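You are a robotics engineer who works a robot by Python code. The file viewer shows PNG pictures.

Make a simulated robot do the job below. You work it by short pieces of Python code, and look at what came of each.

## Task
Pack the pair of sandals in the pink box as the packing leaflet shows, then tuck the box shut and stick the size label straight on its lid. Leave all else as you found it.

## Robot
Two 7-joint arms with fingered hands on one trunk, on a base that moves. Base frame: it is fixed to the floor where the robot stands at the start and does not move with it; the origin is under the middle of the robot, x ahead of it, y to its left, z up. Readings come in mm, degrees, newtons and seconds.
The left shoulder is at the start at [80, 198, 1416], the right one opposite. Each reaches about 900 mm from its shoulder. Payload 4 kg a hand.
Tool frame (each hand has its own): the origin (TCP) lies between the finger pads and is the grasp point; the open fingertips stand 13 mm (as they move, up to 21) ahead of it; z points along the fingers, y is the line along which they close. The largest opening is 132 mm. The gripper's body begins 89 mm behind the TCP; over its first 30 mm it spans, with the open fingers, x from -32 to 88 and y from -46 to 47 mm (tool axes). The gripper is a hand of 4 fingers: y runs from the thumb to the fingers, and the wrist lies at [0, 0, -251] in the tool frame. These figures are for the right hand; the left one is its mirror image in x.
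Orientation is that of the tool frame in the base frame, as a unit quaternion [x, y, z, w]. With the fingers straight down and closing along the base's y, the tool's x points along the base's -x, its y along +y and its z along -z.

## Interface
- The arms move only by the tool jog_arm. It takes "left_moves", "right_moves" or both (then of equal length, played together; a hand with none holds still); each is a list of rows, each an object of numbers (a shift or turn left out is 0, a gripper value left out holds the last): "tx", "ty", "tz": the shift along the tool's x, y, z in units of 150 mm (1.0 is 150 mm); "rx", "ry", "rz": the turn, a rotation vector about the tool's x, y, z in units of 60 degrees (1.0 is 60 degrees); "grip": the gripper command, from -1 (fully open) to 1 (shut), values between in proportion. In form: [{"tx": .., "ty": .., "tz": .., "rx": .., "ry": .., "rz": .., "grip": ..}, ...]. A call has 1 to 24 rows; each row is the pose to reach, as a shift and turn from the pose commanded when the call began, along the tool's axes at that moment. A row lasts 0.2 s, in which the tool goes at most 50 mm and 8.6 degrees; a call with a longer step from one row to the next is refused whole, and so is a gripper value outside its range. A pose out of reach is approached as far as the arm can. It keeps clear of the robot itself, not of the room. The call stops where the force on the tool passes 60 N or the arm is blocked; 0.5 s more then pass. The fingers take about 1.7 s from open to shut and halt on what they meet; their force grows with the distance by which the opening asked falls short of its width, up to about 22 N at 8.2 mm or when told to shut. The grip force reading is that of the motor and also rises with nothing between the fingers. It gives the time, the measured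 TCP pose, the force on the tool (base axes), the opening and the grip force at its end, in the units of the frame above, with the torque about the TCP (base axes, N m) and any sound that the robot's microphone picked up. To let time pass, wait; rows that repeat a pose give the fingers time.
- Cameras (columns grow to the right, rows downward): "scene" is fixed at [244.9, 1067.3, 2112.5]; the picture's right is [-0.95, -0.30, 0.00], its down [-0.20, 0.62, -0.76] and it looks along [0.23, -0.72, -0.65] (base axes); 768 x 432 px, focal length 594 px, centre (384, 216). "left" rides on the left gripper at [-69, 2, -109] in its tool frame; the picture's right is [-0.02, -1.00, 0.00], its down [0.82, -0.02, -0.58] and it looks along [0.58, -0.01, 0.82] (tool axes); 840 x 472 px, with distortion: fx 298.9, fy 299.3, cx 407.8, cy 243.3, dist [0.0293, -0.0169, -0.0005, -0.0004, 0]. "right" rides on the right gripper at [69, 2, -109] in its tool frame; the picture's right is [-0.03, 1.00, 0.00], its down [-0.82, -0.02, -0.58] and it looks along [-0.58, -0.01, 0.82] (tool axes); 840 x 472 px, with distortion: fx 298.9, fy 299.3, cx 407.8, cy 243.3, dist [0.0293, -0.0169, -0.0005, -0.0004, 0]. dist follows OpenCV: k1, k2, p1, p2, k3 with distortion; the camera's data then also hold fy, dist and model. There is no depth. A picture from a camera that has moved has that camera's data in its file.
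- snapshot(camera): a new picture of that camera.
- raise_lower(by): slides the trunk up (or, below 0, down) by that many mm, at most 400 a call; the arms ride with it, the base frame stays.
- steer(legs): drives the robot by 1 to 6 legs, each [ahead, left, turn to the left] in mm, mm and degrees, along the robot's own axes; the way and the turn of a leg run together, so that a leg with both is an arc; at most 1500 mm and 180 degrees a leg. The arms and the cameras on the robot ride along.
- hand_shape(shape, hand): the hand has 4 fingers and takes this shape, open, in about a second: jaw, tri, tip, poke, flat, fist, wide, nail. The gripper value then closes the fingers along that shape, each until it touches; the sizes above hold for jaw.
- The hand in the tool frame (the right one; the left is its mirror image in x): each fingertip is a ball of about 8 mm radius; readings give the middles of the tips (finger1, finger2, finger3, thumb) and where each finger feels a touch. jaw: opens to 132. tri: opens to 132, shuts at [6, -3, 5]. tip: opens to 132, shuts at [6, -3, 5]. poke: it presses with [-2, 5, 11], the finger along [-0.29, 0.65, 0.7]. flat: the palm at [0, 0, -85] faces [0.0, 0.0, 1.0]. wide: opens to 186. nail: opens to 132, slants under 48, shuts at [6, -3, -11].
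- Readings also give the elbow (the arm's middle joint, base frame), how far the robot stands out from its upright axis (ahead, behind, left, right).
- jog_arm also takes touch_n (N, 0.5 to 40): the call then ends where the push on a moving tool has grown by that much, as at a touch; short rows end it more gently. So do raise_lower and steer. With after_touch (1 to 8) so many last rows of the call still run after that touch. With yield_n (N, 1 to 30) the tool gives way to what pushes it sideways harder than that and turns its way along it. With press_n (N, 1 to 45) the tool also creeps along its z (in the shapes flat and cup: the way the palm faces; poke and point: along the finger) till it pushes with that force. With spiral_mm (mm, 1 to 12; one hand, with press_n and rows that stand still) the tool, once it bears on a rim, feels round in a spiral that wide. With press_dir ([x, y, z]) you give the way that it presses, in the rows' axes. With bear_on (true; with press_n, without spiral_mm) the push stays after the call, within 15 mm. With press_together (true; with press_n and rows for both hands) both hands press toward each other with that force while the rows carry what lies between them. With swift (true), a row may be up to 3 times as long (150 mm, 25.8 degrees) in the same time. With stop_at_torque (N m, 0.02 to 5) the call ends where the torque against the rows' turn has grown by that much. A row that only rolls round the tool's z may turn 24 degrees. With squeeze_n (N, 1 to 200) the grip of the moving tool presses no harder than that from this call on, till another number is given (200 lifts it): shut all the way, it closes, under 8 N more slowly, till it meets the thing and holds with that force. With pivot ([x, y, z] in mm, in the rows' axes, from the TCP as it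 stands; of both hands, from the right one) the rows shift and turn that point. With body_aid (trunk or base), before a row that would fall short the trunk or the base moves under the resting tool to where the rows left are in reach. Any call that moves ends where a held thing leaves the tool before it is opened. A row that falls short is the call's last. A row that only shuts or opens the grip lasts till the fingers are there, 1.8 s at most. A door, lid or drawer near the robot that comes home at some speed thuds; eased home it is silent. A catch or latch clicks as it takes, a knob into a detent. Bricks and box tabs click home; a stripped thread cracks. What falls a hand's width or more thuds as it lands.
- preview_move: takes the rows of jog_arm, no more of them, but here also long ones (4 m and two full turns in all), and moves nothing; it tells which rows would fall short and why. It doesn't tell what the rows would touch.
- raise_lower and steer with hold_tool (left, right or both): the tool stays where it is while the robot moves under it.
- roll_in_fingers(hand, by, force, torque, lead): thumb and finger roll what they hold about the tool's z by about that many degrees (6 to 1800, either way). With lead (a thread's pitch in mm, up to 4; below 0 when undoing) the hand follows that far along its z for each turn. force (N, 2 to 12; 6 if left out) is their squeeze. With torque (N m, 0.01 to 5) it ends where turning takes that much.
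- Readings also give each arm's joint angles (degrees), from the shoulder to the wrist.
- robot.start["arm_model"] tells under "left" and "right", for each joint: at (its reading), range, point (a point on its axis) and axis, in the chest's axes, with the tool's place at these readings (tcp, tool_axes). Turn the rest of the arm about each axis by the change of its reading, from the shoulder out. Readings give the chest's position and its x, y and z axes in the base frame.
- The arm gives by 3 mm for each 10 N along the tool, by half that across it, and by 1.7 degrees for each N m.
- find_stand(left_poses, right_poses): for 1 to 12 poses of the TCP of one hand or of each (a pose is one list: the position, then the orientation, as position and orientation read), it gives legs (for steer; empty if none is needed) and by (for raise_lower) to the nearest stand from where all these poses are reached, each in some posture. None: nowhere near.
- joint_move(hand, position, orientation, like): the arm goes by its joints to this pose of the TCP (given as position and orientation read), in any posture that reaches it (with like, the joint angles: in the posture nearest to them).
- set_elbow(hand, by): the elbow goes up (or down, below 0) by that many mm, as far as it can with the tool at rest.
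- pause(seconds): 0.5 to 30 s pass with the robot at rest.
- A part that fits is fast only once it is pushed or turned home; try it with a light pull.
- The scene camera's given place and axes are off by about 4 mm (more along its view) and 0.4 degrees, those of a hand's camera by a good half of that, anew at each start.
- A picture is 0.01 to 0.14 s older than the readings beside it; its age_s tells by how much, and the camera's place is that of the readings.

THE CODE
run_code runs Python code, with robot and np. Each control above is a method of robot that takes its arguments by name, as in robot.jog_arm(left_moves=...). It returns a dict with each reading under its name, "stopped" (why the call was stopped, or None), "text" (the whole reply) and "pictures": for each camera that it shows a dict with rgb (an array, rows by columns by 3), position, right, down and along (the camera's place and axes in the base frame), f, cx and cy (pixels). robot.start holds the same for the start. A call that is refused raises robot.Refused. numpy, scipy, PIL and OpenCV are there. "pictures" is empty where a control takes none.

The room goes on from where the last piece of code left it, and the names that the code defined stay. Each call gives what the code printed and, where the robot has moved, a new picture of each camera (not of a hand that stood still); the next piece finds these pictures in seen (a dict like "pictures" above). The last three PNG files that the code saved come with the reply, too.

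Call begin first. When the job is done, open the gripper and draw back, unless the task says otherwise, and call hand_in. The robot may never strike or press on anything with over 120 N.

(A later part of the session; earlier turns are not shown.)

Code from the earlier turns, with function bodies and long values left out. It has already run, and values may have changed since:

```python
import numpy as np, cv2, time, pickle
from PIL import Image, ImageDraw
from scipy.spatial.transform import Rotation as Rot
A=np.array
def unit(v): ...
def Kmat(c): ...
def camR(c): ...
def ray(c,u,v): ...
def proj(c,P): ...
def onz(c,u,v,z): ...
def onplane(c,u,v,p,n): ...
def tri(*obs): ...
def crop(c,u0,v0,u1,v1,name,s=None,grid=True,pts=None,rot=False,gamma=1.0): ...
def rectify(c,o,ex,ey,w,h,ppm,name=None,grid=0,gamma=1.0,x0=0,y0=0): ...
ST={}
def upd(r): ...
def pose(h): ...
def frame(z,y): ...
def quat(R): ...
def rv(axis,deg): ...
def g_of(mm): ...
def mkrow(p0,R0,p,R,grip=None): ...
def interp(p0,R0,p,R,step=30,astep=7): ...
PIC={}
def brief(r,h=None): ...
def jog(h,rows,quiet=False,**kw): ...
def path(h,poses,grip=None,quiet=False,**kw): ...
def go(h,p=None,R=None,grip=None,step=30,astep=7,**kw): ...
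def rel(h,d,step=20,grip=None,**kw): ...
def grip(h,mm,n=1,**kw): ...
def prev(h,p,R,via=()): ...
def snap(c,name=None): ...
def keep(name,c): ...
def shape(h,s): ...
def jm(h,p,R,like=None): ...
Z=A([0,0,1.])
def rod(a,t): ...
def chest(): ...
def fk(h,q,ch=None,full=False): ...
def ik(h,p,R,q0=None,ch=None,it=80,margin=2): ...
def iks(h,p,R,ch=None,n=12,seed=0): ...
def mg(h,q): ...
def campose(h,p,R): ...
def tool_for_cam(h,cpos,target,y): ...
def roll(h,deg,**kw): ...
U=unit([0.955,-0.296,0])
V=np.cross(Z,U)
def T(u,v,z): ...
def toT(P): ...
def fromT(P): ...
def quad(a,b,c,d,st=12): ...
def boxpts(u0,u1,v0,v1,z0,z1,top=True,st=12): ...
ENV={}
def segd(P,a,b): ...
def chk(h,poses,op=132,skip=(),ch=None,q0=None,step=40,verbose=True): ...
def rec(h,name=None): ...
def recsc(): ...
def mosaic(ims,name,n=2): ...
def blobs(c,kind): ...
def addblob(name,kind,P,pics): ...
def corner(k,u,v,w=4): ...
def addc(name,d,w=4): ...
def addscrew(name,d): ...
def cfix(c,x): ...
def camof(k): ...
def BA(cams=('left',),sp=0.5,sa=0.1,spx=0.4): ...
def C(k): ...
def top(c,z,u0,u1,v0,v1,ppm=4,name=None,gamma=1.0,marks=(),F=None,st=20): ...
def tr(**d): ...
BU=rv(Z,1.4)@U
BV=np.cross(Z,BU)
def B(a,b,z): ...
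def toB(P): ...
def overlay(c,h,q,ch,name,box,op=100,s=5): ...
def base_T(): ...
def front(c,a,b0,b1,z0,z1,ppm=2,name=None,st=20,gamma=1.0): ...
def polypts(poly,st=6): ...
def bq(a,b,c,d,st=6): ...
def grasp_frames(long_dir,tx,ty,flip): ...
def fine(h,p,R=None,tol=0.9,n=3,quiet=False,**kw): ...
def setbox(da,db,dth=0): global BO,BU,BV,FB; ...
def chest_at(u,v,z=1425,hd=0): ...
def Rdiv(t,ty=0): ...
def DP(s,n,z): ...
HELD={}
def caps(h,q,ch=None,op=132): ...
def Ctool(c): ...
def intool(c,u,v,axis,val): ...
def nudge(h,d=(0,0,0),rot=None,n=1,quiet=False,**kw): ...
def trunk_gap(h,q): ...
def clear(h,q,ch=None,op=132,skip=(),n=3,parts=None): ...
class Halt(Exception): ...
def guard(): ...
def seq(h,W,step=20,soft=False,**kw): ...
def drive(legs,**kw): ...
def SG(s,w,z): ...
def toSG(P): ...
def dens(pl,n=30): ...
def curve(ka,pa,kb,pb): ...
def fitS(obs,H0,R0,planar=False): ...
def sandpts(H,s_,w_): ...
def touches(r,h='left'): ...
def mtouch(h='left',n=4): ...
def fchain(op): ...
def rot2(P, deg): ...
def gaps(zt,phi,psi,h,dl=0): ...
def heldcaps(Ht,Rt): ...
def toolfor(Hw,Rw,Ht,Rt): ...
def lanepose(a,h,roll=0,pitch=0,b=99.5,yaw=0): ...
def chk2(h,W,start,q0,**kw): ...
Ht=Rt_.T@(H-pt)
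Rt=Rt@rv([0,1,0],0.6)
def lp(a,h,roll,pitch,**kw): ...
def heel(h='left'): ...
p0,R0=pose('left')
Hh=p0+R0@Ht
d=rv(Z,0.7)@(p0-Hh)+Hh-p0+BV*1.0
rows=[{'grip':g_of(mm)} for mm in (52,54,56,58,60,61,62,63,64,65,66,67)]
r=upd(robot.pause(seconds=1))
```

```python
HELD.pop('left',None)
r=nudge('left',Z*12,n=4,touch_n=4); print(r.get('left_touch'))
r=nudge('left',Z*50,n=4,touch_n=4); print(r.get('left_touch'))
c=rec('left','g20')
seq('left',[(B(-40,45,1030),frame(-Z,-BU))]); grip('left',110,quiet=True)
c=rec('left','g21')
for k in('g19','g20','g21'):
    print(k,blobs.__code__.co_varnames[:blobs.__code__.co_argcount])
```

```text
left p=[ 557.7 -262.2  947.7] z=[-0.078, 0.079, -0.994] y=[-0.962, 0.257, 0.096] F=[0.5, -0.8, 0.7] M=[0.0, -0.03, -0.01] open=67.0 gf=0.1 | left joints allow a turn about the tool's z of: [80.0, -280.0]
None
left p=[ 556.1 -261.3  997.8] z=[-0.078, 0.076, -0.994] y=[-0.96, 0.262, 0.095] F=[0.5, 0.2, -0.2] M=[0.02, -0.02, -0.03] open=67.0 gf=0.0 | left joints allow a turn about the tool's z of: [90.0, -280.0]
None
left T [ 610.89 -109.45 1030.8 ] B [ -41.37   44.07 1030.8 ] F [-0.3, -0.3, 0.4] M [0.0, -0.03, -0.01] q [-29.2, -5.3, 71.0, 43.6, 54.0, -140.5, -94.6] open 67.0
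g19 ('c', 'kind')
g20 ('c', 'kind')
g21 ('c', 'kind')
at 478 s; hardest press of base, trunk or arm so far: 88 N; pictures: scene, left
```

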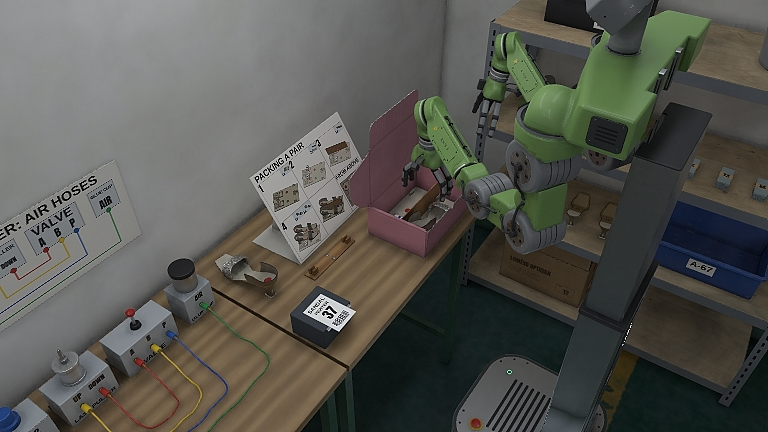

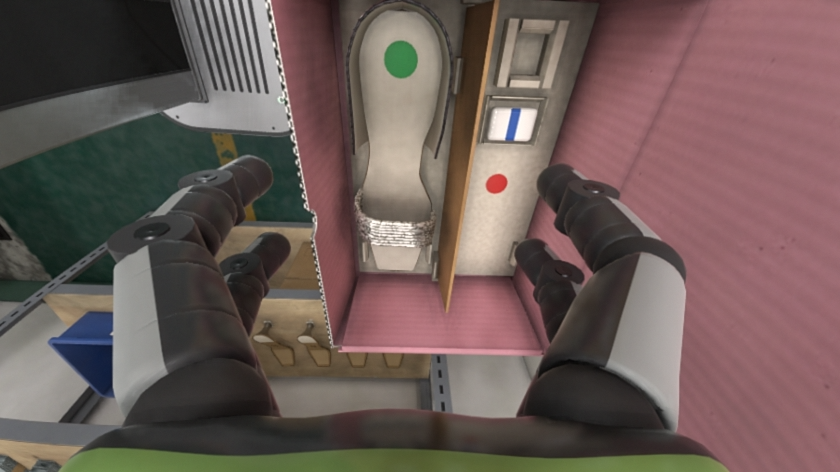

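```python
def dotc(k,col='g',near=None):
    im=(PIC[k] if isinstance(k,str) else k)['rgb'].astype(int); r_,g_,b_=im[...,0],im[...,1],im[...,2]
    m=((g_-r_>35)&(g_-b_>20)&(r_<110)) if col=='g' else ((r_-g_>80)&(r_-b_>80))
    n,lab,st,ce=cv2.connectedComponentsWithStats(m.astype(np.uint8))
    i=min([i for i in range(1,n) if st[i,4]>30],key=lambda i:np.hypot(*(ce[i]-near)))
    return tuple(ce[i].round(1))
d={'g19':dotc('g19','g',(410,141)),'g20':dotc('g20','g',(410,90)),'g21':dotc('g21','g',(400,59))}; print(d)
P=tr(**d); print(P)
crop(C('g21'),320,0,620,360,'/tmp/a.png',s=3)
Image.fromarray(PIC['g20']['rgb']).save('/tmp/b.png')
```

```text
{'g19': (np.float64(409.7), np.float64(140.9)), 'g20': (np.float64(417.0), np.float64(116.5)), 'g21': (np.float64(400.4), np.float64(59.1))}
(array([ 561.6 , -233.1 ,  915.51]), array([0.38, 0.26, 0.44]))
at 478 s; hardest press of base, trunk or arm so far: 88 N; pictures: a.png, b.png
```

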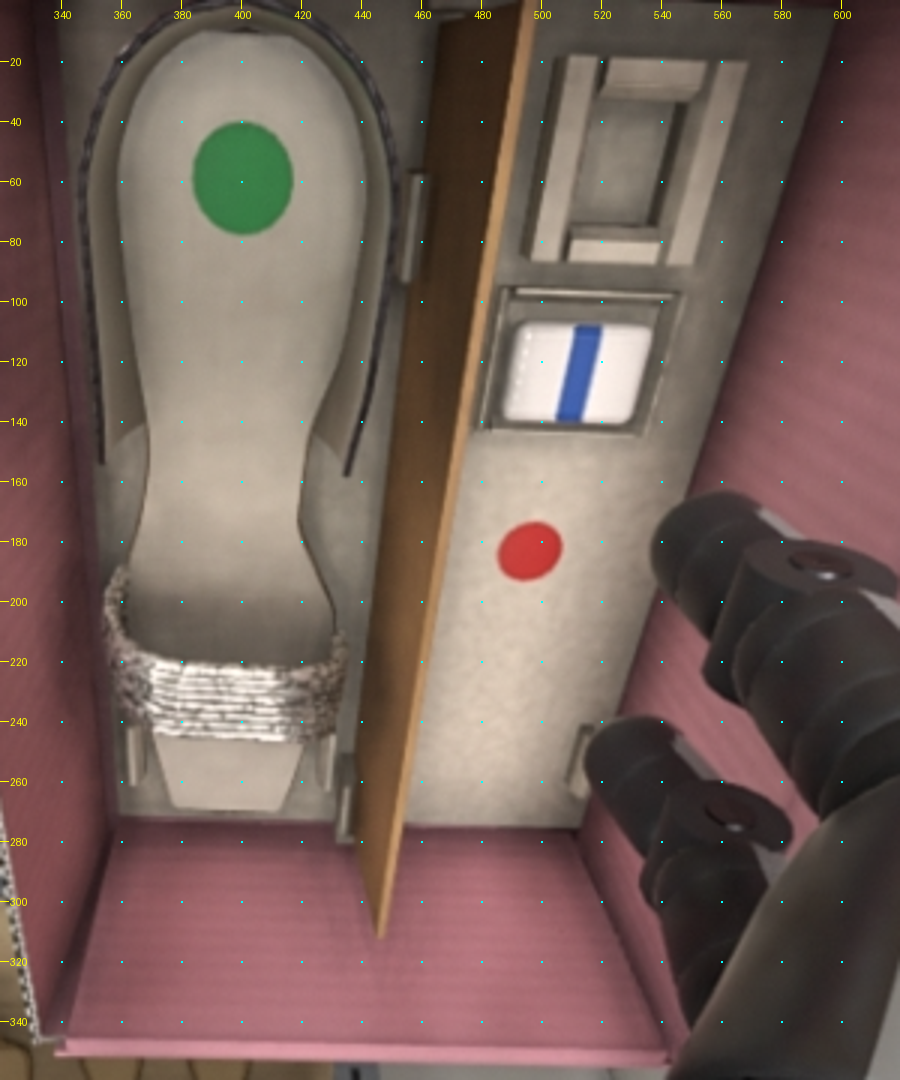

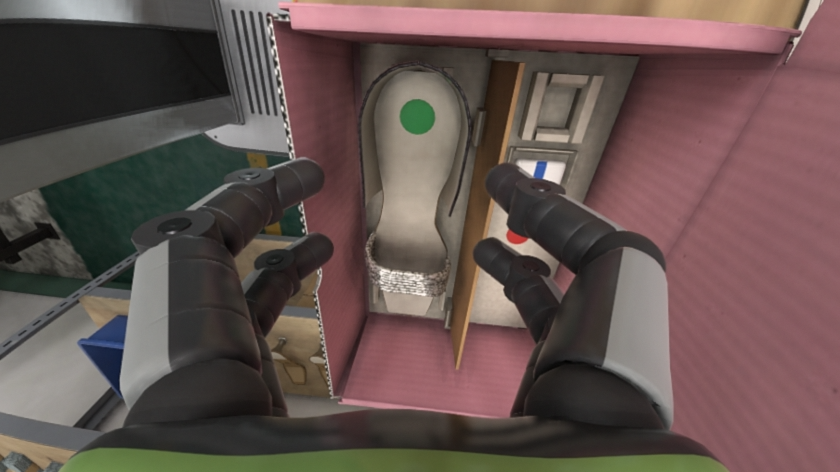

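```python
W=[(B(-40,150,1030),frame(-Z,-BU))]
chk('left',W,op=110); seq('left',W); rec('left','g22')
W=[(B(-110,90,1030),frame(-Z,-BU))]
chk('left',W,op=110); seq('left',W); rec('left','g23')
mosaic([PIC['g22']['rgb'],PIC['g23']['rgb']],'/tmp/a.png',n=1)
for k in('g22','g23'): print(proj(C(k),A([561.6,-233.1,913])))
```

```text
[ 609.67   -3.52 1030.  ] q [ -16.  -17.   76.   52.   58. -145. -104.] err 0.0 worst [(58, 'box', 'tip'), (68, 'lid', 'fin'), (93, 'div', 'tip')] end [(58, 'box', 'tip'), (67, 'lid', 'fin'), (89, 'TRUNK', 'j3')]
left T [ 611.75   -3.13 1030.6 ] B [ -37.91  150.34 1030.6 ] F [0.1, 0.8, -0.8] M [-0.04, 0.0, -0.02] q [-15.8, -17.4, 77.0, 51.5, 57.8, -144.6, -104.6] open 109.3
[ 541.16  -65.21 1030.  ] q [ -28.  -30.   84.   57.   57. -144.  -93.] err 0.0 worst [(58, 'box', 'tip'), (88, 'lid', 'fin'), (91, 'div', 'tip')] end [(64, 'box', 'tip'), (102, 'div', 'tip'), (124, 'TRUNK', 'j3')]
left T [ 539.93  -65.28 1028.4 ] B [-111.23   89.96 1028.4 ] F [0.0, -0.4, 0.3] M [-0.01, 0.02, 0.0] q [-28.9, -30.9, 84.2, 57.6, 56.1, -143.6, -93.2] open 109.3
[[397.4  204.12]]
[[495.39 133.41]]
at 481 s; hardest press of base, trunk or arm so far: 88 N; pictures: scene, left, a.png
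```

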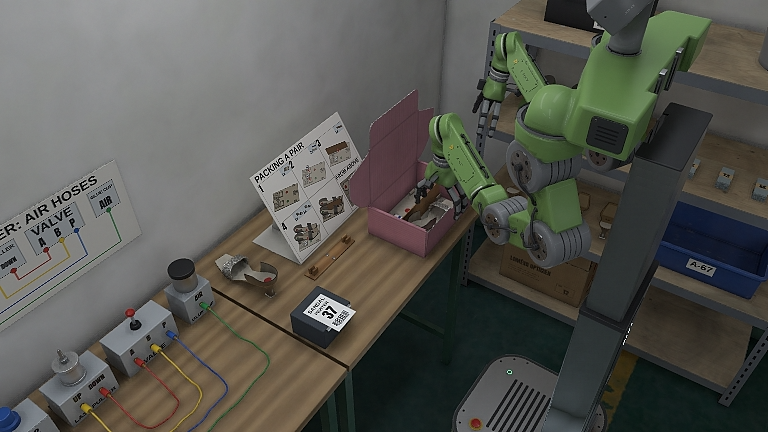

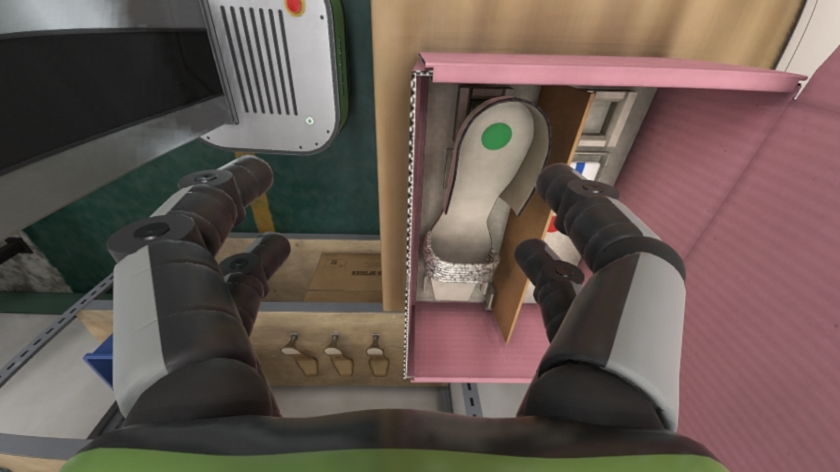

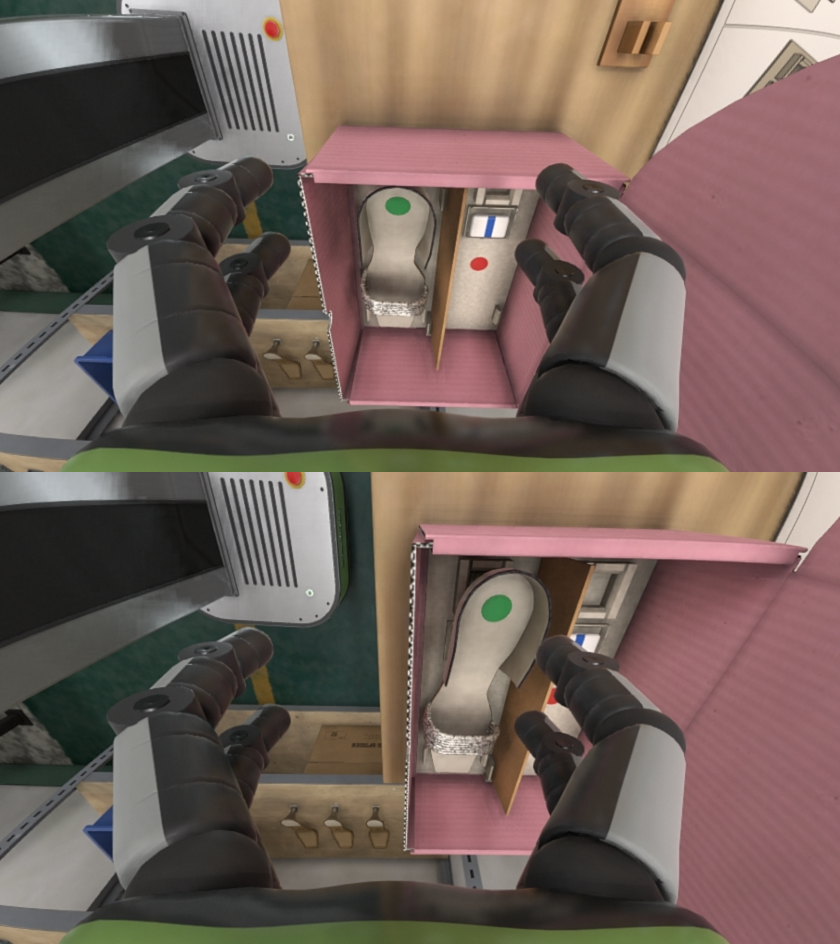

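```python
d={'g20':dotc('g20','g',(417,116)),'g21':dotc('g21','g',(400,59)),'g22':dotc('g22','g',(397,204)),'g23':dotc('g23','g',(495,133))}
P,e=tr(**d); print('dot',toB(P),e)
P,e=tr(g21=dotc('g21','r',(496,183)),g22=dotc('g22','r',(479,263))); print('tray red dot',toB(P),e)
P,e=tr(g21=(446,312),g22=(439,370),g23=(508,342),g20=(457,369)); print('div far top',toB(P),e)
P,e=tr(g20=(522,62),g23=(592,92)); print('div near top',toB(P),e)
crop(C('g23'),400,40,660,260,'/tmp/a.png',s=4,gamma=0.7)
```

```text
dot [-45.53  97.17 916.26] [0.47 0.46 0.36 0.9 ]
tray red dot [ 53.27 -11.79 855.02] [0.13 0.13]
div far top [   7.55 -125.84  926.66] [1.69 1.99 0.38 0.78]
div near top [  7.41 127.49 926.19] [0.4 0.4]
at 481 s; hardest press of base, trunk or arm so far: 88 N; pictures: a.png
```

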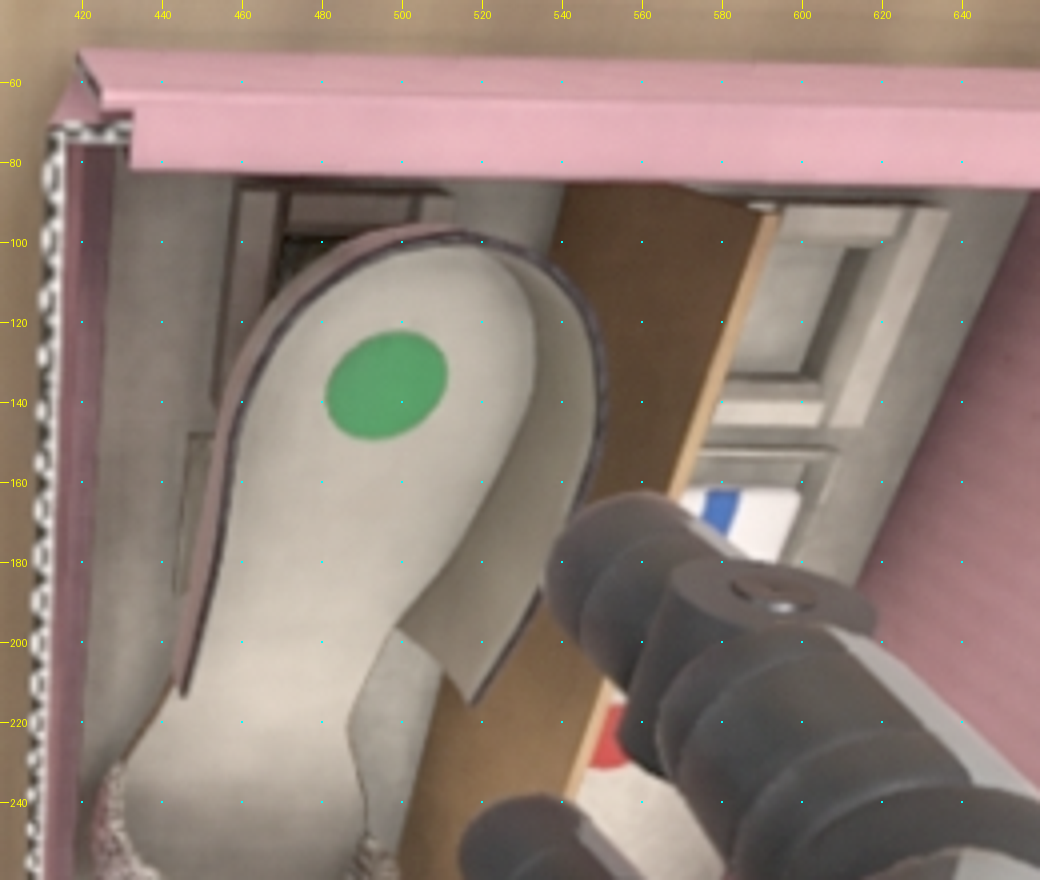

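```python
setbox(2.8,-0.6,0)
obs=[(C('g21'),'dot',*d['g21']),(C('g22'),'dot',*d['g22']),(C('g23'),'dot',*d['g23']),(C('g20'),'dot',*d['g20']),
 (C('g21'),'cupLtop',435,158),(C('g21'),'cupRtop',353,154),(C('g23'),'cupLtop',517.5,215.5),(C('g23'),'cupRtop',445.5,213.5),
 (C('g21'),'toeL',413,269.5),(C('g21'),'toeR',377,268.5)]
H,Rw=fitS(obs,*lanepose(-50.5,0))
print(toB(H)-[0,0,855.5],Rot.from_matrix(np.column_stack([-BV,BU,Z]).T@Rw).as_euler('xyz',degrees=True))
# same features when it stood on the table
P,e=tr(g11=(263,127.5),g12=(413.7,140.5)); print('dot on table',P[2]-850,e)
for nm,(x1,x2) in {'cupL':((435,158),(517.5,215.5)),'cupR':((353,154),(445.5,213.5))}.items():
    P,e=tr(g21=x1,g23=x2); print(nm,toB(P)-[0,0,855.5],e)
for nm,(x1,x2) in {'cupL':((317,99.5),(455,245)),'cupR':((328,186),(358,243))}.items():
    P,e=tr(g11=x1,g12=x2); print(nm,'table',P[2]-850,e)
```

```text
box at [ 656.14 -153.03    0.  ] 1.3999999999999968
res px [[-0.1, 0.2], [-0.8, -0.2], [-0.8, -1.7], [-1.1, 0.4], [1.4, 1.6], [1.4, 0.1], [1.4, 0.7], [-0.6, -1.2], [-1.2, 0.5], [0.2, -0.7]]
[-47.49 100.08   2.38] [ 1.78  0.31 -1.41]
dot on table 56.70922192337298 [0.89 0.89]
cupL [-22.44  38.41  72.55] [0.26 0.26]
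cupR [-81.34  40.66  75.55] [0.03 0.03]
cupL table 68.74800590352493 [1.65 1.65]
cupR table 69.07806347330484 [0.56 0.56]
at 481 s; hardest press of base, trunk or arm so far: 88 N; pictures: none, as the robot has not moved
```

```python
seq('left',[(B(-60,90,1040),frame(-Z,-BU))])
W=[(B(-60,90,1040),frame(-Z,unit(-BU-BV))),(B(-60,80,1040),frame(-Z,-BV))]
chk('left',W,op=110); seq('left',W)
r=shape('left','poke'); print(ST['left_fingertips'],ST['left_opening'])
rec('left','p1'); None
```

```text
left T [ 595.34  -64.02 1040.1 ] B [ -58.6    90.47 1040.1 ] F [-0.2, -0.1, -0.8] M [-0.01, 0.01, -0.01] q [-24.7, -16.6, 80.4, 47.1, 57.4, -144.1, -96.2] open 109.3
[ 593.96  -64.52 1040.  ] q [ -25.  -19.   87.   39.   52. -137.  -56.] err 0.1 worst [(67, 'box', 'tip'), (85, 'lid', 'fin'), (101, 'div', 'tip')] end [(68, 'box', 'tip'), (92, 'lid', 'fin'), (100, 'div', 'tip')]
[ 594.2   -74.52 1040.  ] q [ -26.  -19.   93.   30.   48. -132.  -14.] err 0.1 worst [(67, 'box', 'tip'), (101, 'div', 'tip'), (105, 'lid', 'fin')] end [(68, 'box', 'tip'), (108, 'div', 'tip'), (109, 'TRUNK', 'j3')]
left T [ 594.46  -75.7  1039.4 ] B [ -59.77   78.81 1039.4 ] F [-0.2, -0.4, 0.0] M [-0.03, 0.02, -0.02] q [-26.3, -18.0, 91.7, 33.4, 51.5, -136.9, -10.3] open 109.3
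left p=[ 545.4 -248.2 1039.2] z=[-0.001, 0.004, -1.0] y=[-0.275, -0.961, -0.004] F=[0.1, 0.2, 0.8] M=[-0.01, -0.01, 0.01] open=0.0 gf=0.0
[[-18.3, 8.9, -30.7], [18.3, 9.0, -31.0], [18.5, -10.3, -30.4], [-1.8, 2.2, 6.0]] 0.0
at 487 s; hardest press of base, trunk or arm so far: 88 N; pictures: scene, left
```

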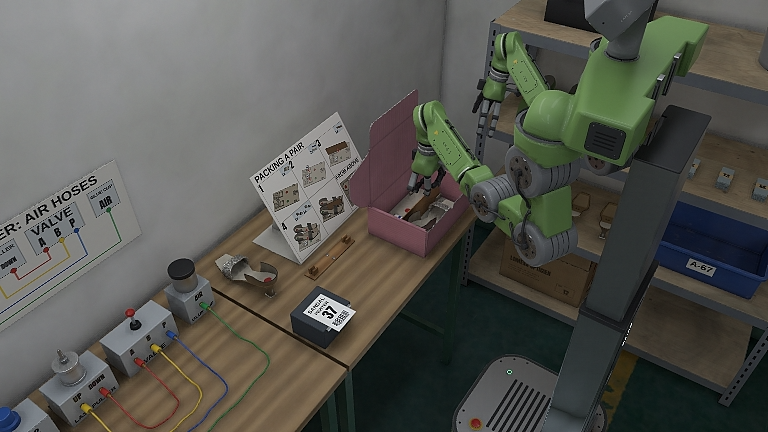

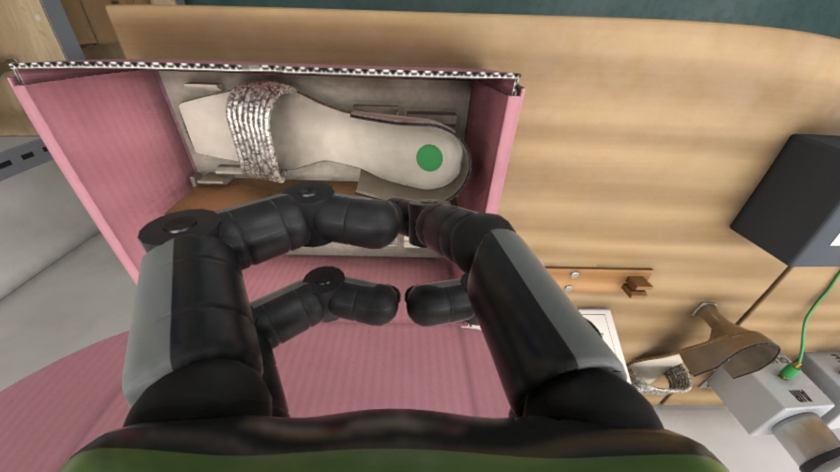

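```python
crop(C('p1'),150,55,490,215,'/tmp/a.png',s=4,gamma=0.8)
P,e=tr(p1=dotc('p1','g',(429,157)),g21=d['g21'],g22=d['g22'],g23=d['g23']); print('dot',toB(P)-[0,0,855.5],e)
```

```text
dot [-48.34  97.42  60.34] [0.24 0.66 0.45 0.69]
at 487 s; hardest press of base, trunk or arm so far: 88 N; pictures: a.png
```

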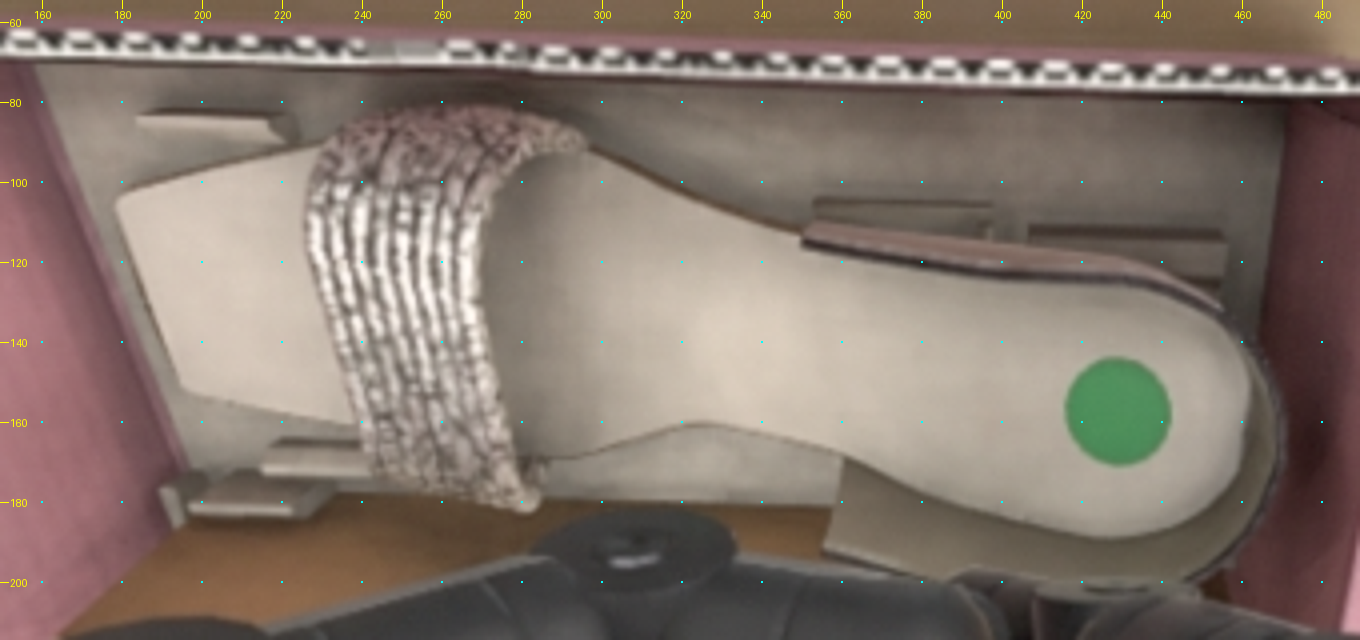

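```python
TIPP=A([-1.8,2.2,6.0])
Rk=frame(-Z*np.cos(np.radians(20))+BV*np.sin(np.radians(20)),-BV)
def poke_at(P,R): return P-R@TIPP,R
def tipB(): p,R=pose('left'); return toB(p+R@TIPP)-[0,0,855.5]
P0_=B(-49,93,855.5+68)
print(prev('left',*poke_at(P0_,Rk)))
seq('left',[poke_at(P0_+Z*70,Rk)]); 
r=go('left',*poke_at(P0_+Z*12,Rk),step=10,touch_n=3); fine('left',*poke_at(P0_+Z*10,Rk)); print(tipB())
rec('left','p2')
r=nudge('left',-Z*12,n=8,touch_n=2); print(tipB(),r.get('left_touch'))
rec('left','p3');None
```

```text
every row is in reach
left fingertips at the last pose, as now bent (base frame): [[539.0, -252.0, 957.0], [573.0, -261.0, 956.0], [578.0, -244.0, 962.0], [559.0, -239.0, 924.0]]
{'stopped': None, 'text': 'every row is in reach\nleft fingertips at the last pose, as now bent (base frame): [[539.0, -252.0, 957.0], [573.0, -261.0, 956.0], [578.0, -244.0, 962.0], [559.0, -239.0, 924.0]]', 'every row is in reach': '', 'left fingertips at the last pose, as now bent (base frame)': [[539.0, -252.0, 957.0], [573.0, -261.0, 956.0], [578.0, -244.0, 962.0], [559.0, -239.0, 924.0]], 'pictures': {}}
left T [ 606.03  -61.33 1001.  ] B [ -47.86   92.89 1001.  ] F [-0.2, 0.2, -0.3] M [-0.03, 0.0, -0.01] q [-33.2, -3.1, 78.0, 23.7, 37.8, -141.4, -3.9] open 0.0
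left p=[ 560.9 -237.4  941.9] z=[0.1, 0.332, -0.938] y=[-0.258, -0.902, -0.347] F=[-1.1, -0.2, 0.7] M=[0.0, -0.03, 0.02] open=0.0 gf=0.0 | left joints allow a turn about the tool's z of: [170.0, -180.0]
left at T [605.99 -61.55 939.9 ] B [-47.9   92.67 939.9 ] F [-0.1, 0.1, -0.9]
[-49.7   92.64  78.01]
STOPPED: stopped in row 8 (left hand): the force on the tool changed by as much as was asked; the commanded pose now lies on the row's line, as far along as the tool got | left p=[ 560.2 -236.8  927.9] z=[0.093, 0.325, -0.941] y=[-0.259, -0.905, -0.338] F=[0.3, -0.7, 0.2] M=[0.01, -0.01, 0.01] open=0.0 gf=0.1 | left joints allow a turn about the tool's z of: [170.0, -180.0] | stopped in row 8 (left hand): the force on the tool changed by as much as was asked; the commanded pose now lies on the row's line, as far along as the tool got
[-50.46  93.87  66.01] None
at 496 s; hardest press of base, trunk or arm so far: 88 N; pictures: scene, left
```

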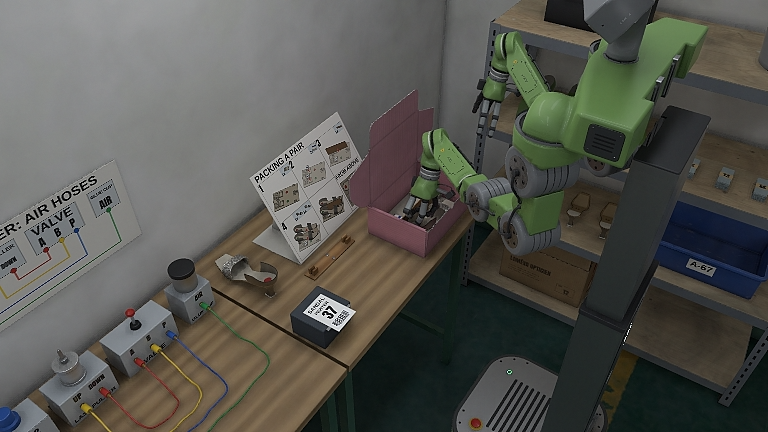

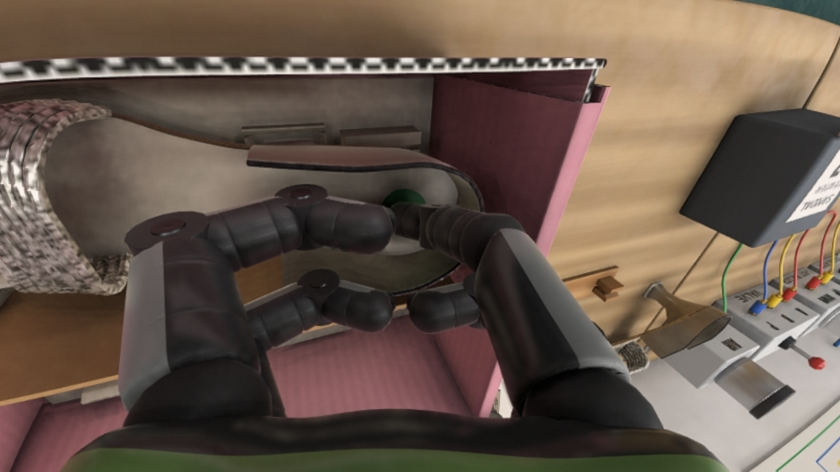

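```python
for i in range(7):
    r=nudge('left',-Z*1.2,n=1,quiet=True); r=upd(robot.pause(seconds=0.5))
    print(tipB(),r['left_mean force'],r.get('left_touch'),r['left_fingertips'][3],{k:r[k] for k in r if 'sound' in k or 'heard' in k})
    if r['left_mean force'][2]>9: break
r=nudge('left',Z*40,n=4,quiet=True)
seq('left',[(B(-60,80,1040),frame(-Z,-BV))]); rec('left','p4')
seq('left',[(B(-60,0,1040),frame(-Z,-BV))]); rec('left','p5')
P,e=tr(p4=dotc('p4','g',(429,157)),p5=dotc('p5','g',(530,157))); print('dot',toB(P)-[0,0,855.5],e)
```

```text
[-50.19  93.64  65.71] [-0.57, 0.06, 2.97] [None, None, None, [-1.4, 1.6, 15.3]] [0.1, 0.6, 4.5] {}
[-48.02  93.01  65.91] [-0.89, -0.37, 4.79] [None, None, None, [-0.9, -0.3, 15.6]] [0.8, -0.2, 4.2] {}
[-48.04  92.69  65.71] [-1.54, 0.3, 7.88] [None, None, None, [-1.4, 0.1, 16.4]] [0.8, -0.2, 4.2] {}
[-47.98  92.48  66.01] [-0.59, 0.17, 12.07] [None, None, None, [-1.1, -0.6, 15.5]] [0.0, -0.7, 5.4] {}
left T [ 592.33  -76.26 1041.4 ] B [ -61.91   78.31 1041.4 ] F [-0.1, 0.5, -0.4] M [-0.03, -0.01, 0.0] q [-26.6, -18.0, 92.1, 34.4, 52.7, -139.1, -8.3] open 0.0
left T [ 596.5  -154.22 1041.9 ] B [ -59.65    0.27 1041.9 ] F [-0.1, 0.2, 0.5] M [-0.01, -0.06, -0.01] q [-34.8, -3.7, 84.2, 25.9, 50.5, -135.1, -3.1] open 0.0
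dot [-44.92 100.22  51.7 ] [0.19 0.19]
at 504 s; hardest press of base, trunk or arm so far: 88 N; pictures: scene, left
```

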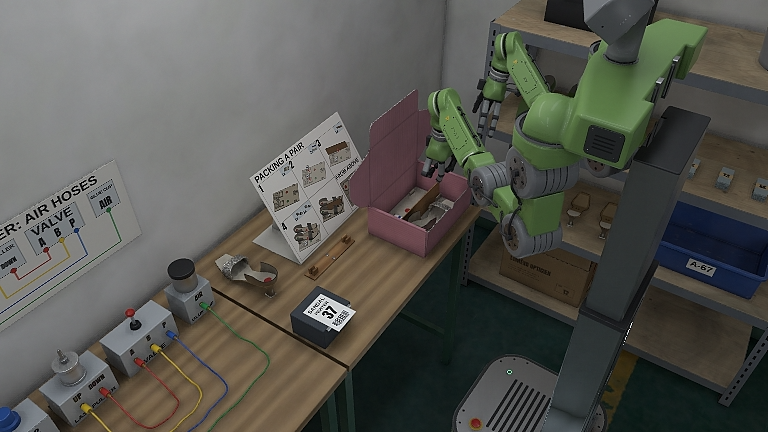

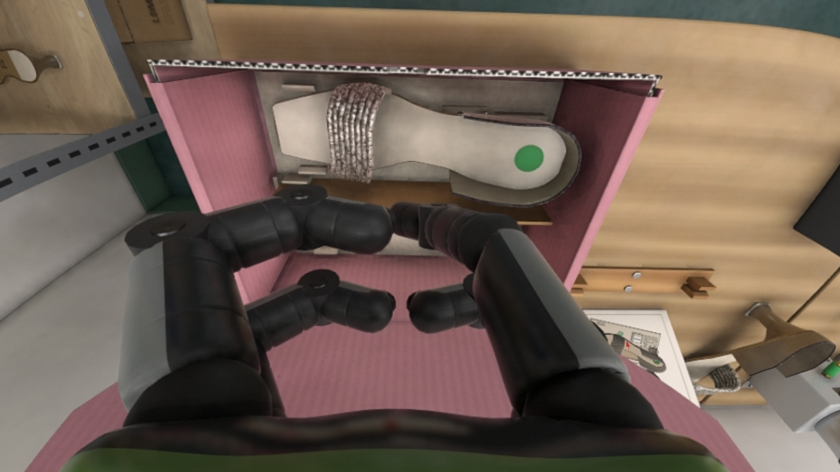

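```python
Rk=frame(-Z,-BV)
seq('left',[poke_at(B(32,0,1000),Rk)])
r=go('left',*poke_at(B(32,0,919),Rk),step=12,touch_n=3); fine('left',*poke_at(B(30,0,919),Rk)); print(tipB())
rec('left','p6')
for i in range(6):
    r=nudge('left',-BU*(6 if i<2 else 2),n=2,quiet=True); r=upd(robot.pause(seconds=0.5))
    print(tipB(),r['left_mean force'],r.get('left_touch'))
    if A(r['left_mean force'])@BU>1.2 or tipB()[0]<10.8: break
rec('left','p7')
nudge('left',BU*6,n=1,quiet=True); nudge('left',Z*90,n=4,quiet=True)
rec('left','p8')
mosaic([PIC['p6']['rgb'],PIC['p7']['rgb']],'/tmp/a.png',n=1)
```

```text
left T [ 690.65 -150.27 1003.4 ] B [  34.57    1.92 1003.4 ] F [0.8, -0.1, 0.2] M [0.02, -0.02, 0.0] q [-28.8, 21.0, 57.2, 20.7, 42.1, -122.1, -17.4] open 0.0
left p=[ 615.1 -347.1  925.5] z=[0.003, -0.005, -1.0] y=[-0.271, -0.962, 0.003] F=[-0.1, -0.6, 0.7] M=[0.01, -0.03, 0.04] open=0.0 gf=0.1 | left joints allow a turn about the tool's z of: [150.0, -200.0]
left at T [ 687.9  -150.18  923.9 ] B [ 31.82   2.07 923.9 ] F [0.0, -0.1, 0.0]
[30.03 -0.12 62.4 ]
[23.97  0.34 62.4 ] [-0.09, 0.24, 0.1] None
[16.58  1.48 61.59] [0.15, 0.4, -0.11] None
[15.76  0.73 61.09] [0.16, -0.25, -0.08] None
[14.78  0.14 61.89] [-0.15, -0.17, 0.15] None
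[11.01  1.35 62.6 ] [-0.51, -0.14, -0.08] None
[ 9.55  0.63 62.19] [0.04, -0.06, 0.06] None
at 520 s; hardest press of base, trunk or arm so far: 88 N; pictures: scene, left, a.png
```

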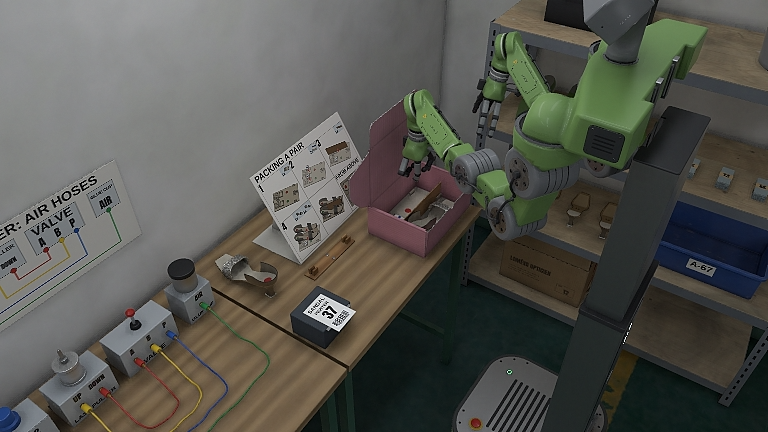

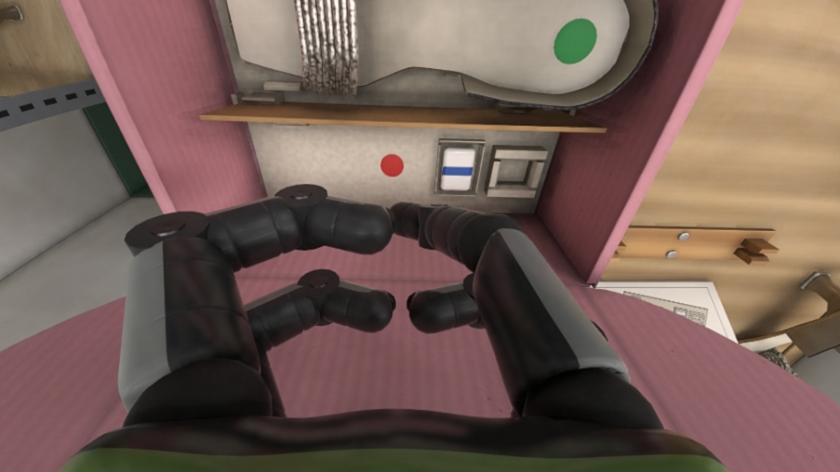

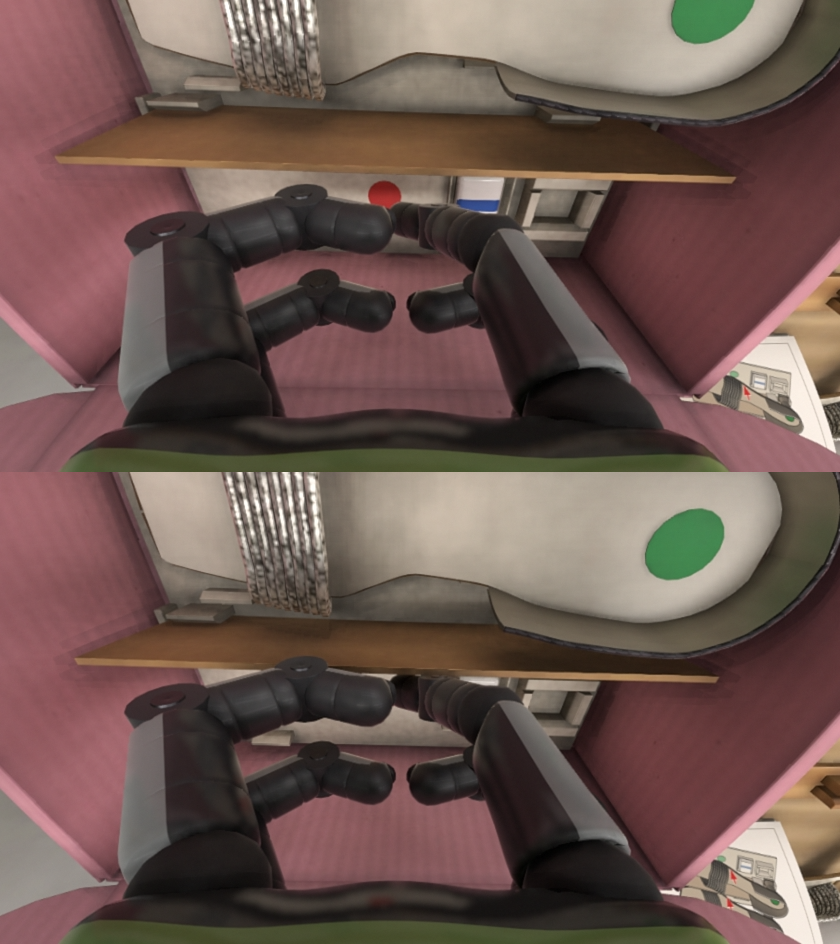

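```python
for k,pts in {'p6':[(58,160),(735,180)],'p7':[(77,189),(717,207)],'p8':[(200,117),(606,130)]}.items():
    print(k,[toB(onz(C(k),u,v,925.5)) for u,v in pts])
print('red dot',toB(onz(C('p8'),*dotc('p8','r',(391,165)),855.5)),toB(onz(C('p6'),*dotc('p6','r',(384,193)),855.5)))
P,e=tr(p8=dotc('p8','g',(575,41)),p7=dotc('p7','g',(685,71)),p4=dotc('p4','g',(429,157)),g22=d['g22']); print(toB(P)-[0,0,855.5],e)
crop(C('p8'),180,70,640,220,'/tmp/a.png',s=3)
```

```text
p6 [array([   5.53, -125.77,  925.5 ]), array([  6.59, 129.12, 925.5 ])]
p7 [array([  -2.57, -125.78,  925.5 ]), array([ -1.78, 128.64, 925.5 ])]
p8 [array([  -1.62, -125.98,  925.5 ]), array([ -0.78, 129.56, 925.5 ])]
red dot [ 52.36 -10.37 855.5 ] [ 51.08 -11.06 855.5 ]
[-47.54  98.27  59.33] [0.95 0.67 1.32 1.03]
at 520 s; hardest press of base, trunk or arm so far: 88 N; pictures: a.png
```

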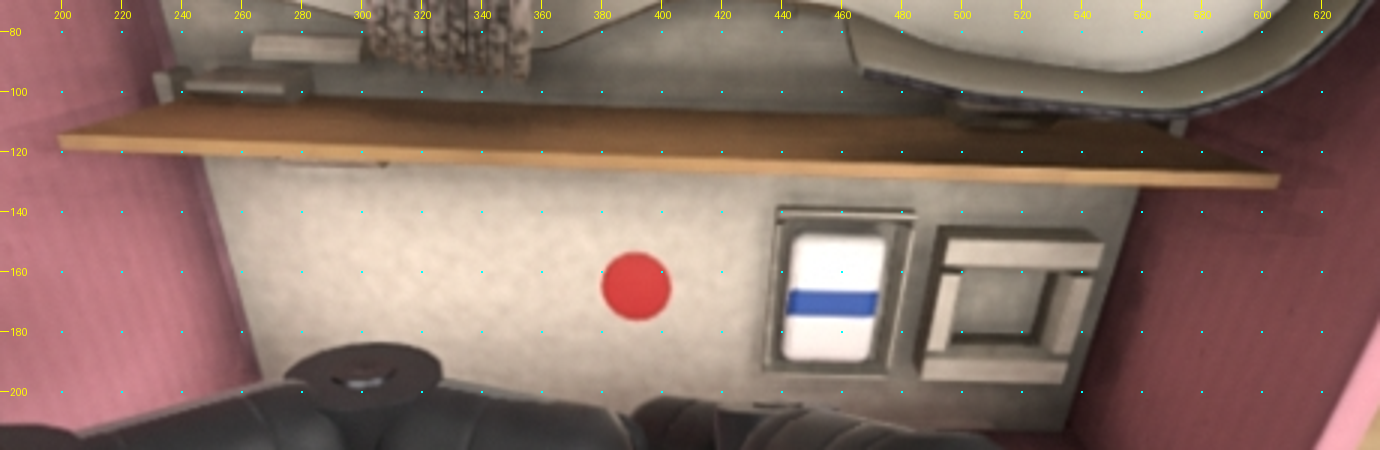

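```python
ENV['sandGbox']=sandpts(B(-50,99.5,855.5),-BV,BU)
Rv_=frame(-Z,-V)
seq('left',[(B(-30,20,1045),frame(-Z,-BV)),(T(620,60,1045),Rv_)])
shape('left','jaw'); grip('left',84,quiet=True)
W=[(T(660,250,1045),Rv_),(T(760,358,1030),Rv_),(T(858,358,1000),Rv_)]
chk('left',W,op=84)
```

```text
left T [ 618.29   60.88 1046.8 ] B [ -32.61  214.77 1046.8 ] F [0.3, -0.4, -0.2] M [0.01, 0.03, 0.0] q [-7.2, -23.2, 96.5, 35.8, 54.3, -140.5, -27.8] open 0.0
left p=[ 608.6 -125.  1046.8] z=[-0.001, 0.004, -1.0] y=[-0.291, -0.957, -0.004] F=[0.0, -0.9, -0.3] M=[0.02, -0.03, 0.01] open=131.8 gf=0.0
[ 660.  250. 1045.] q [  17.   -2.   78.   34.   55. -141.  -52.] err 0.1 worst [(62, 'TRUNK', 'j3'), (86, 'lid', 'fin'), (116, 'box', 'tip')] end [(105, 'TRUNK', 'j3'), (108, 'disp', 'tip'), (122, 'lid', 'fin')]
[ 760.  358. 1030.] q [  25.   45.   32.   21.   41. -120.  -73.] err 0.2 worst [(75, 'sandR', 'tip'), (104, 'disp', 'tip'), (144, 'gad', 'fin')] end [(75, 'sandR', 'tip'), (104, 'disp', 'tip'), (144, 'gad', 'fin')]
[ 858.  358. 1000.] q [  21.   66.   -5.   32.   33. -109.  -78.] err 45.3 worst [(53, 'sandR', 'tip'), (97, 'gad', 'fin'), (99, 'leaf', 'tip')] end [(53, 'sandR', 'tip'), (97, 'gad', 'fin'), (99, 'leaf', 'tip')]
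at 526 s; hardest press of base, trunk or arm so far: 88 N; pictures: scene, left
```

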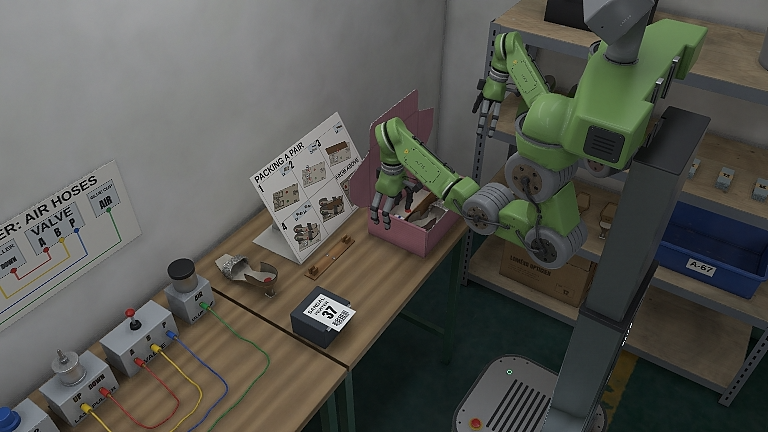

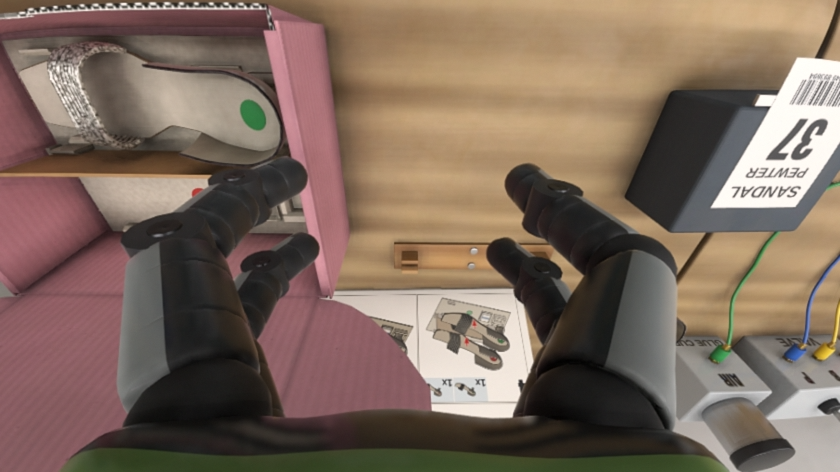

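```python
print(base_T())
for (bu,bv) in[(200,20),(220,0),(210,50)]:
    ch=chest_at(bu,bv,1410)
    print('---',bu,bv)
    for h,ps in {'left':[(T(858,358,918),Rv_),(T(858,358,1040),Rv_),(B(45,70,1054),frame(-Z,-BU)),(B(45,70,935),frame(-Z,-BU)),(pose('left')[0]+U*(bu-138)+V*(bv+84),Rv_)],'right':[pose('right')]}.items():
        for p,R in ps:
            o=ik(h,p,R,A(ST[h+'_joint angles']),ch); q=o[0]
            print(h,toT(p),np.round(q),np.round(o[1:],1),clear(h,q,ch,op=84,skip=('sandR','box','div')))
```

```text
[ 135.88  -83.73 1401.6 ]
--- 200 20
left [858. 358. 918.] [ 14.  58.   4.  15.  27. -92. -76.] [0.1 0. ] [(49, 'gad', 'fin'), (55, 'table', 'tip'), (65, 'leaf', 'fin')]
left [ 858.  358. 1040.] [  14.   44.   34.   19.   41. -119.  -63.] [0. 0.] [(50, 'gad', 'fin'), (88, 'leaf', 'tip'), (176, 'disp', 'tip')]
left [ 699.41  -81.95 1054.  ] [ -35.   15.   60.   34.   54. -140.  -89.] [0. 0.] [(-10, 'lid', 'fin'), (105, 'sandGbox', 'tip'), (129, 'TRUNK', 'j3')]
left [699.41 -81.95 935.  ] [ -35.   16.   43.   36.   39. -117. -104.] [0. 0.] [(-10, 'lid', 'fin'), (4, 'sandGbox', 'tip'), (72, 'table', 'tip')]
left [ 680.32  164.78 1046.7 ] [  -7.  -23.   93.   39.   54. -140.  -28.] [0.1 0. ] [(48, 'lid', 'fin'), (71, 'TRUNK', 'j3'), (138, 'disp', 'tip')]
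right [ 599.68 -421.87 1102.7 ] [ 45. -19.  93.  42. 122. 162. -54.] [1.5 0.1] [(62, 'TRUNK', 'j3'), (129, 'lid', 'tip'), (176, 'shelf', 'wr')]
--- 220 0
left [858. 358. 918.] [ 16.  45.  19.  18.  30. -98. -76.] [0.2 0. ] [(49, 'gad', 'fin'), (55, 'table', 'tip'), (65, 'leaf', 'fin')]
left [ 858.  358. 1040.] [  16.   38.   40.   21.   43. -123.  -63.] [0.1 0. ] [(50, 'gad', 'fin'), (88, 'leaf', 'tip'), (176, 'disp', 'tip')]
left [ 699.41  -81.95 1054.  ] [ -35.    6.   67.   37.   57. -144.  -87.] [0. 0.] [(-10, 'lid', 'fin'), (105, 'sandGbox', 'tip'), (121, 'TRUNK', 'j3')]
left [699.41 -81.95 935.  ] [ -35.    7.   50.   41.   41. -121. -103.] [0. 0.] [(-10, 'lid', 'fin'), (4, 'sandGbox', 'tip'), (72, 'table', 'tip')]
left [ 700.32  144.78 1046.7 ] [  -7.  -23.   93.   39.   54. -140.  -28.] [0.1 0. ] [(22, 'lid', 'fin'), (71, 'TRUNK', 'j3'), (151, 'disp', 'tip')]
right [ 599.68 -421.87 1102.7 ] [ 45. -27.  93.  53. 122. 162. -53.] [11.4  1.5] [(38, 'TRUNK', 'j3'), (127, 'lid', 'tip'), (177, 'shelf', 'wr')]
--- 210 50
left [858. 358. 918.] [ 11.  44.  20.  18.  30. -99. -71.] [0.1 0. ] [(49, 'gad', 'fin'), (55, 'table', 'tip'), (65, 'leaf', 'fin')]
left [ 858.  358. 1040.] [  11.   37.   42.   20.   42. -123.  -59.] [0.1 0. ] [(50, 'gad', 'fin'), (88, 'leaf', 'tip'), (176, 'disp', 'tip')]
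left [ 699.41  -81.95 1054.  ] [ -39.   19.   57.   32.   53. -138.  -87.] [0. 0.] [(-10, 'lid', 'fin'), (105, 'sandGbox', 'tip'), (132, 'TRUNK', 'j3')]
left [699.41 -81.95 935.  ] [ -39.   19.   41.   34.   38. -115. -102.] [0. 0.] [(-10, 'lid', 'fin'), (4, 'sandGbox', 'tip'), (72, 'table', 'tip')]
left [ 690.32  194.78 1046.7 ] [  -7.  -23.   93.   39.   54. -140.  -28.] [0.1 0. ] [(60, 'lid', 'fin'), (71, 'TRUNK', 'j3'), (123, 'disp', 'tip')]
right [ 599.68 -421.87 1102.7 ] [ 49. -14.  92.  38. 122. 162. -58.] [0.2 0. ] [(71, 'TRUNK', 'j3'), (130, 'lid', 'tip'), (177, 'shelf', 'wr')]
at 526 s; hardest press of base, trunk or arm so far: 88 N; pictures: none, as the robot has not moved
```

```python
seq('left',[(T(620,215,1045),Rv_)])
drive([[74,134,0]],hold_tool='right')
print(toT(pose('left')[0]),toT(pose('right')[0]),ST['right_joint angles'],trunk_gap('right',A(ST['right_joint angles'])),ST['chest position'])
W=[(T(780,358,1020),Rv_),(T(855,358,985),Rv_)]
chk('left',W,op=84)
```

```text
left T [ 622.37  215.94 1044.3 ] B [ -24.74  369.68 1044.3 ] F [0.4, -0.1, 0.3] M [0.01, -0.01, 0.0] q [14.5, -18.1, 91.1, 36.8, 55.5, -142.1, -48.7] open 81.6
base [ 211.74   48.14 1401.5 ] [216.2, -14.8, -17.4] {}
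[ 696.78  346.41 1044.2 ] [ 601.14 -421.53 1103.3 ] [48.7, -14.3, 96.2, 33.5, 123.7, 160.1, -56.4] 70.83771157705316 [216.5, -16.7, 1401.5]
[ 780.  358. 1020.] q [  13.    9.   68.   28.   48. -132.  -55.] err 0.0 worst [(62, 'sandR', 'tip'), (106, 'disp', 'tip'), (124, 'gad', 'fin')] end [(62, 'sandR', 'tip'), (106, 'disp', 'tip'), (124, 'gad', 'fin')]
[855. 358. 985.] q [  12.   35.   38.   20.   38. -115.  -63.] err 0.1 worst [(27, 'sandR', 'tip'), (52, 'gad', 'fin'), (75, 'leaf', 'fin')] end [(27, 'sandR', 'tip'), (52, 'gad', 'fin'), (75, 'leaf', 'fin')]
at 532 s; hardest press of base, trunk or arm so far: 88 N; pictures: scene, left
```

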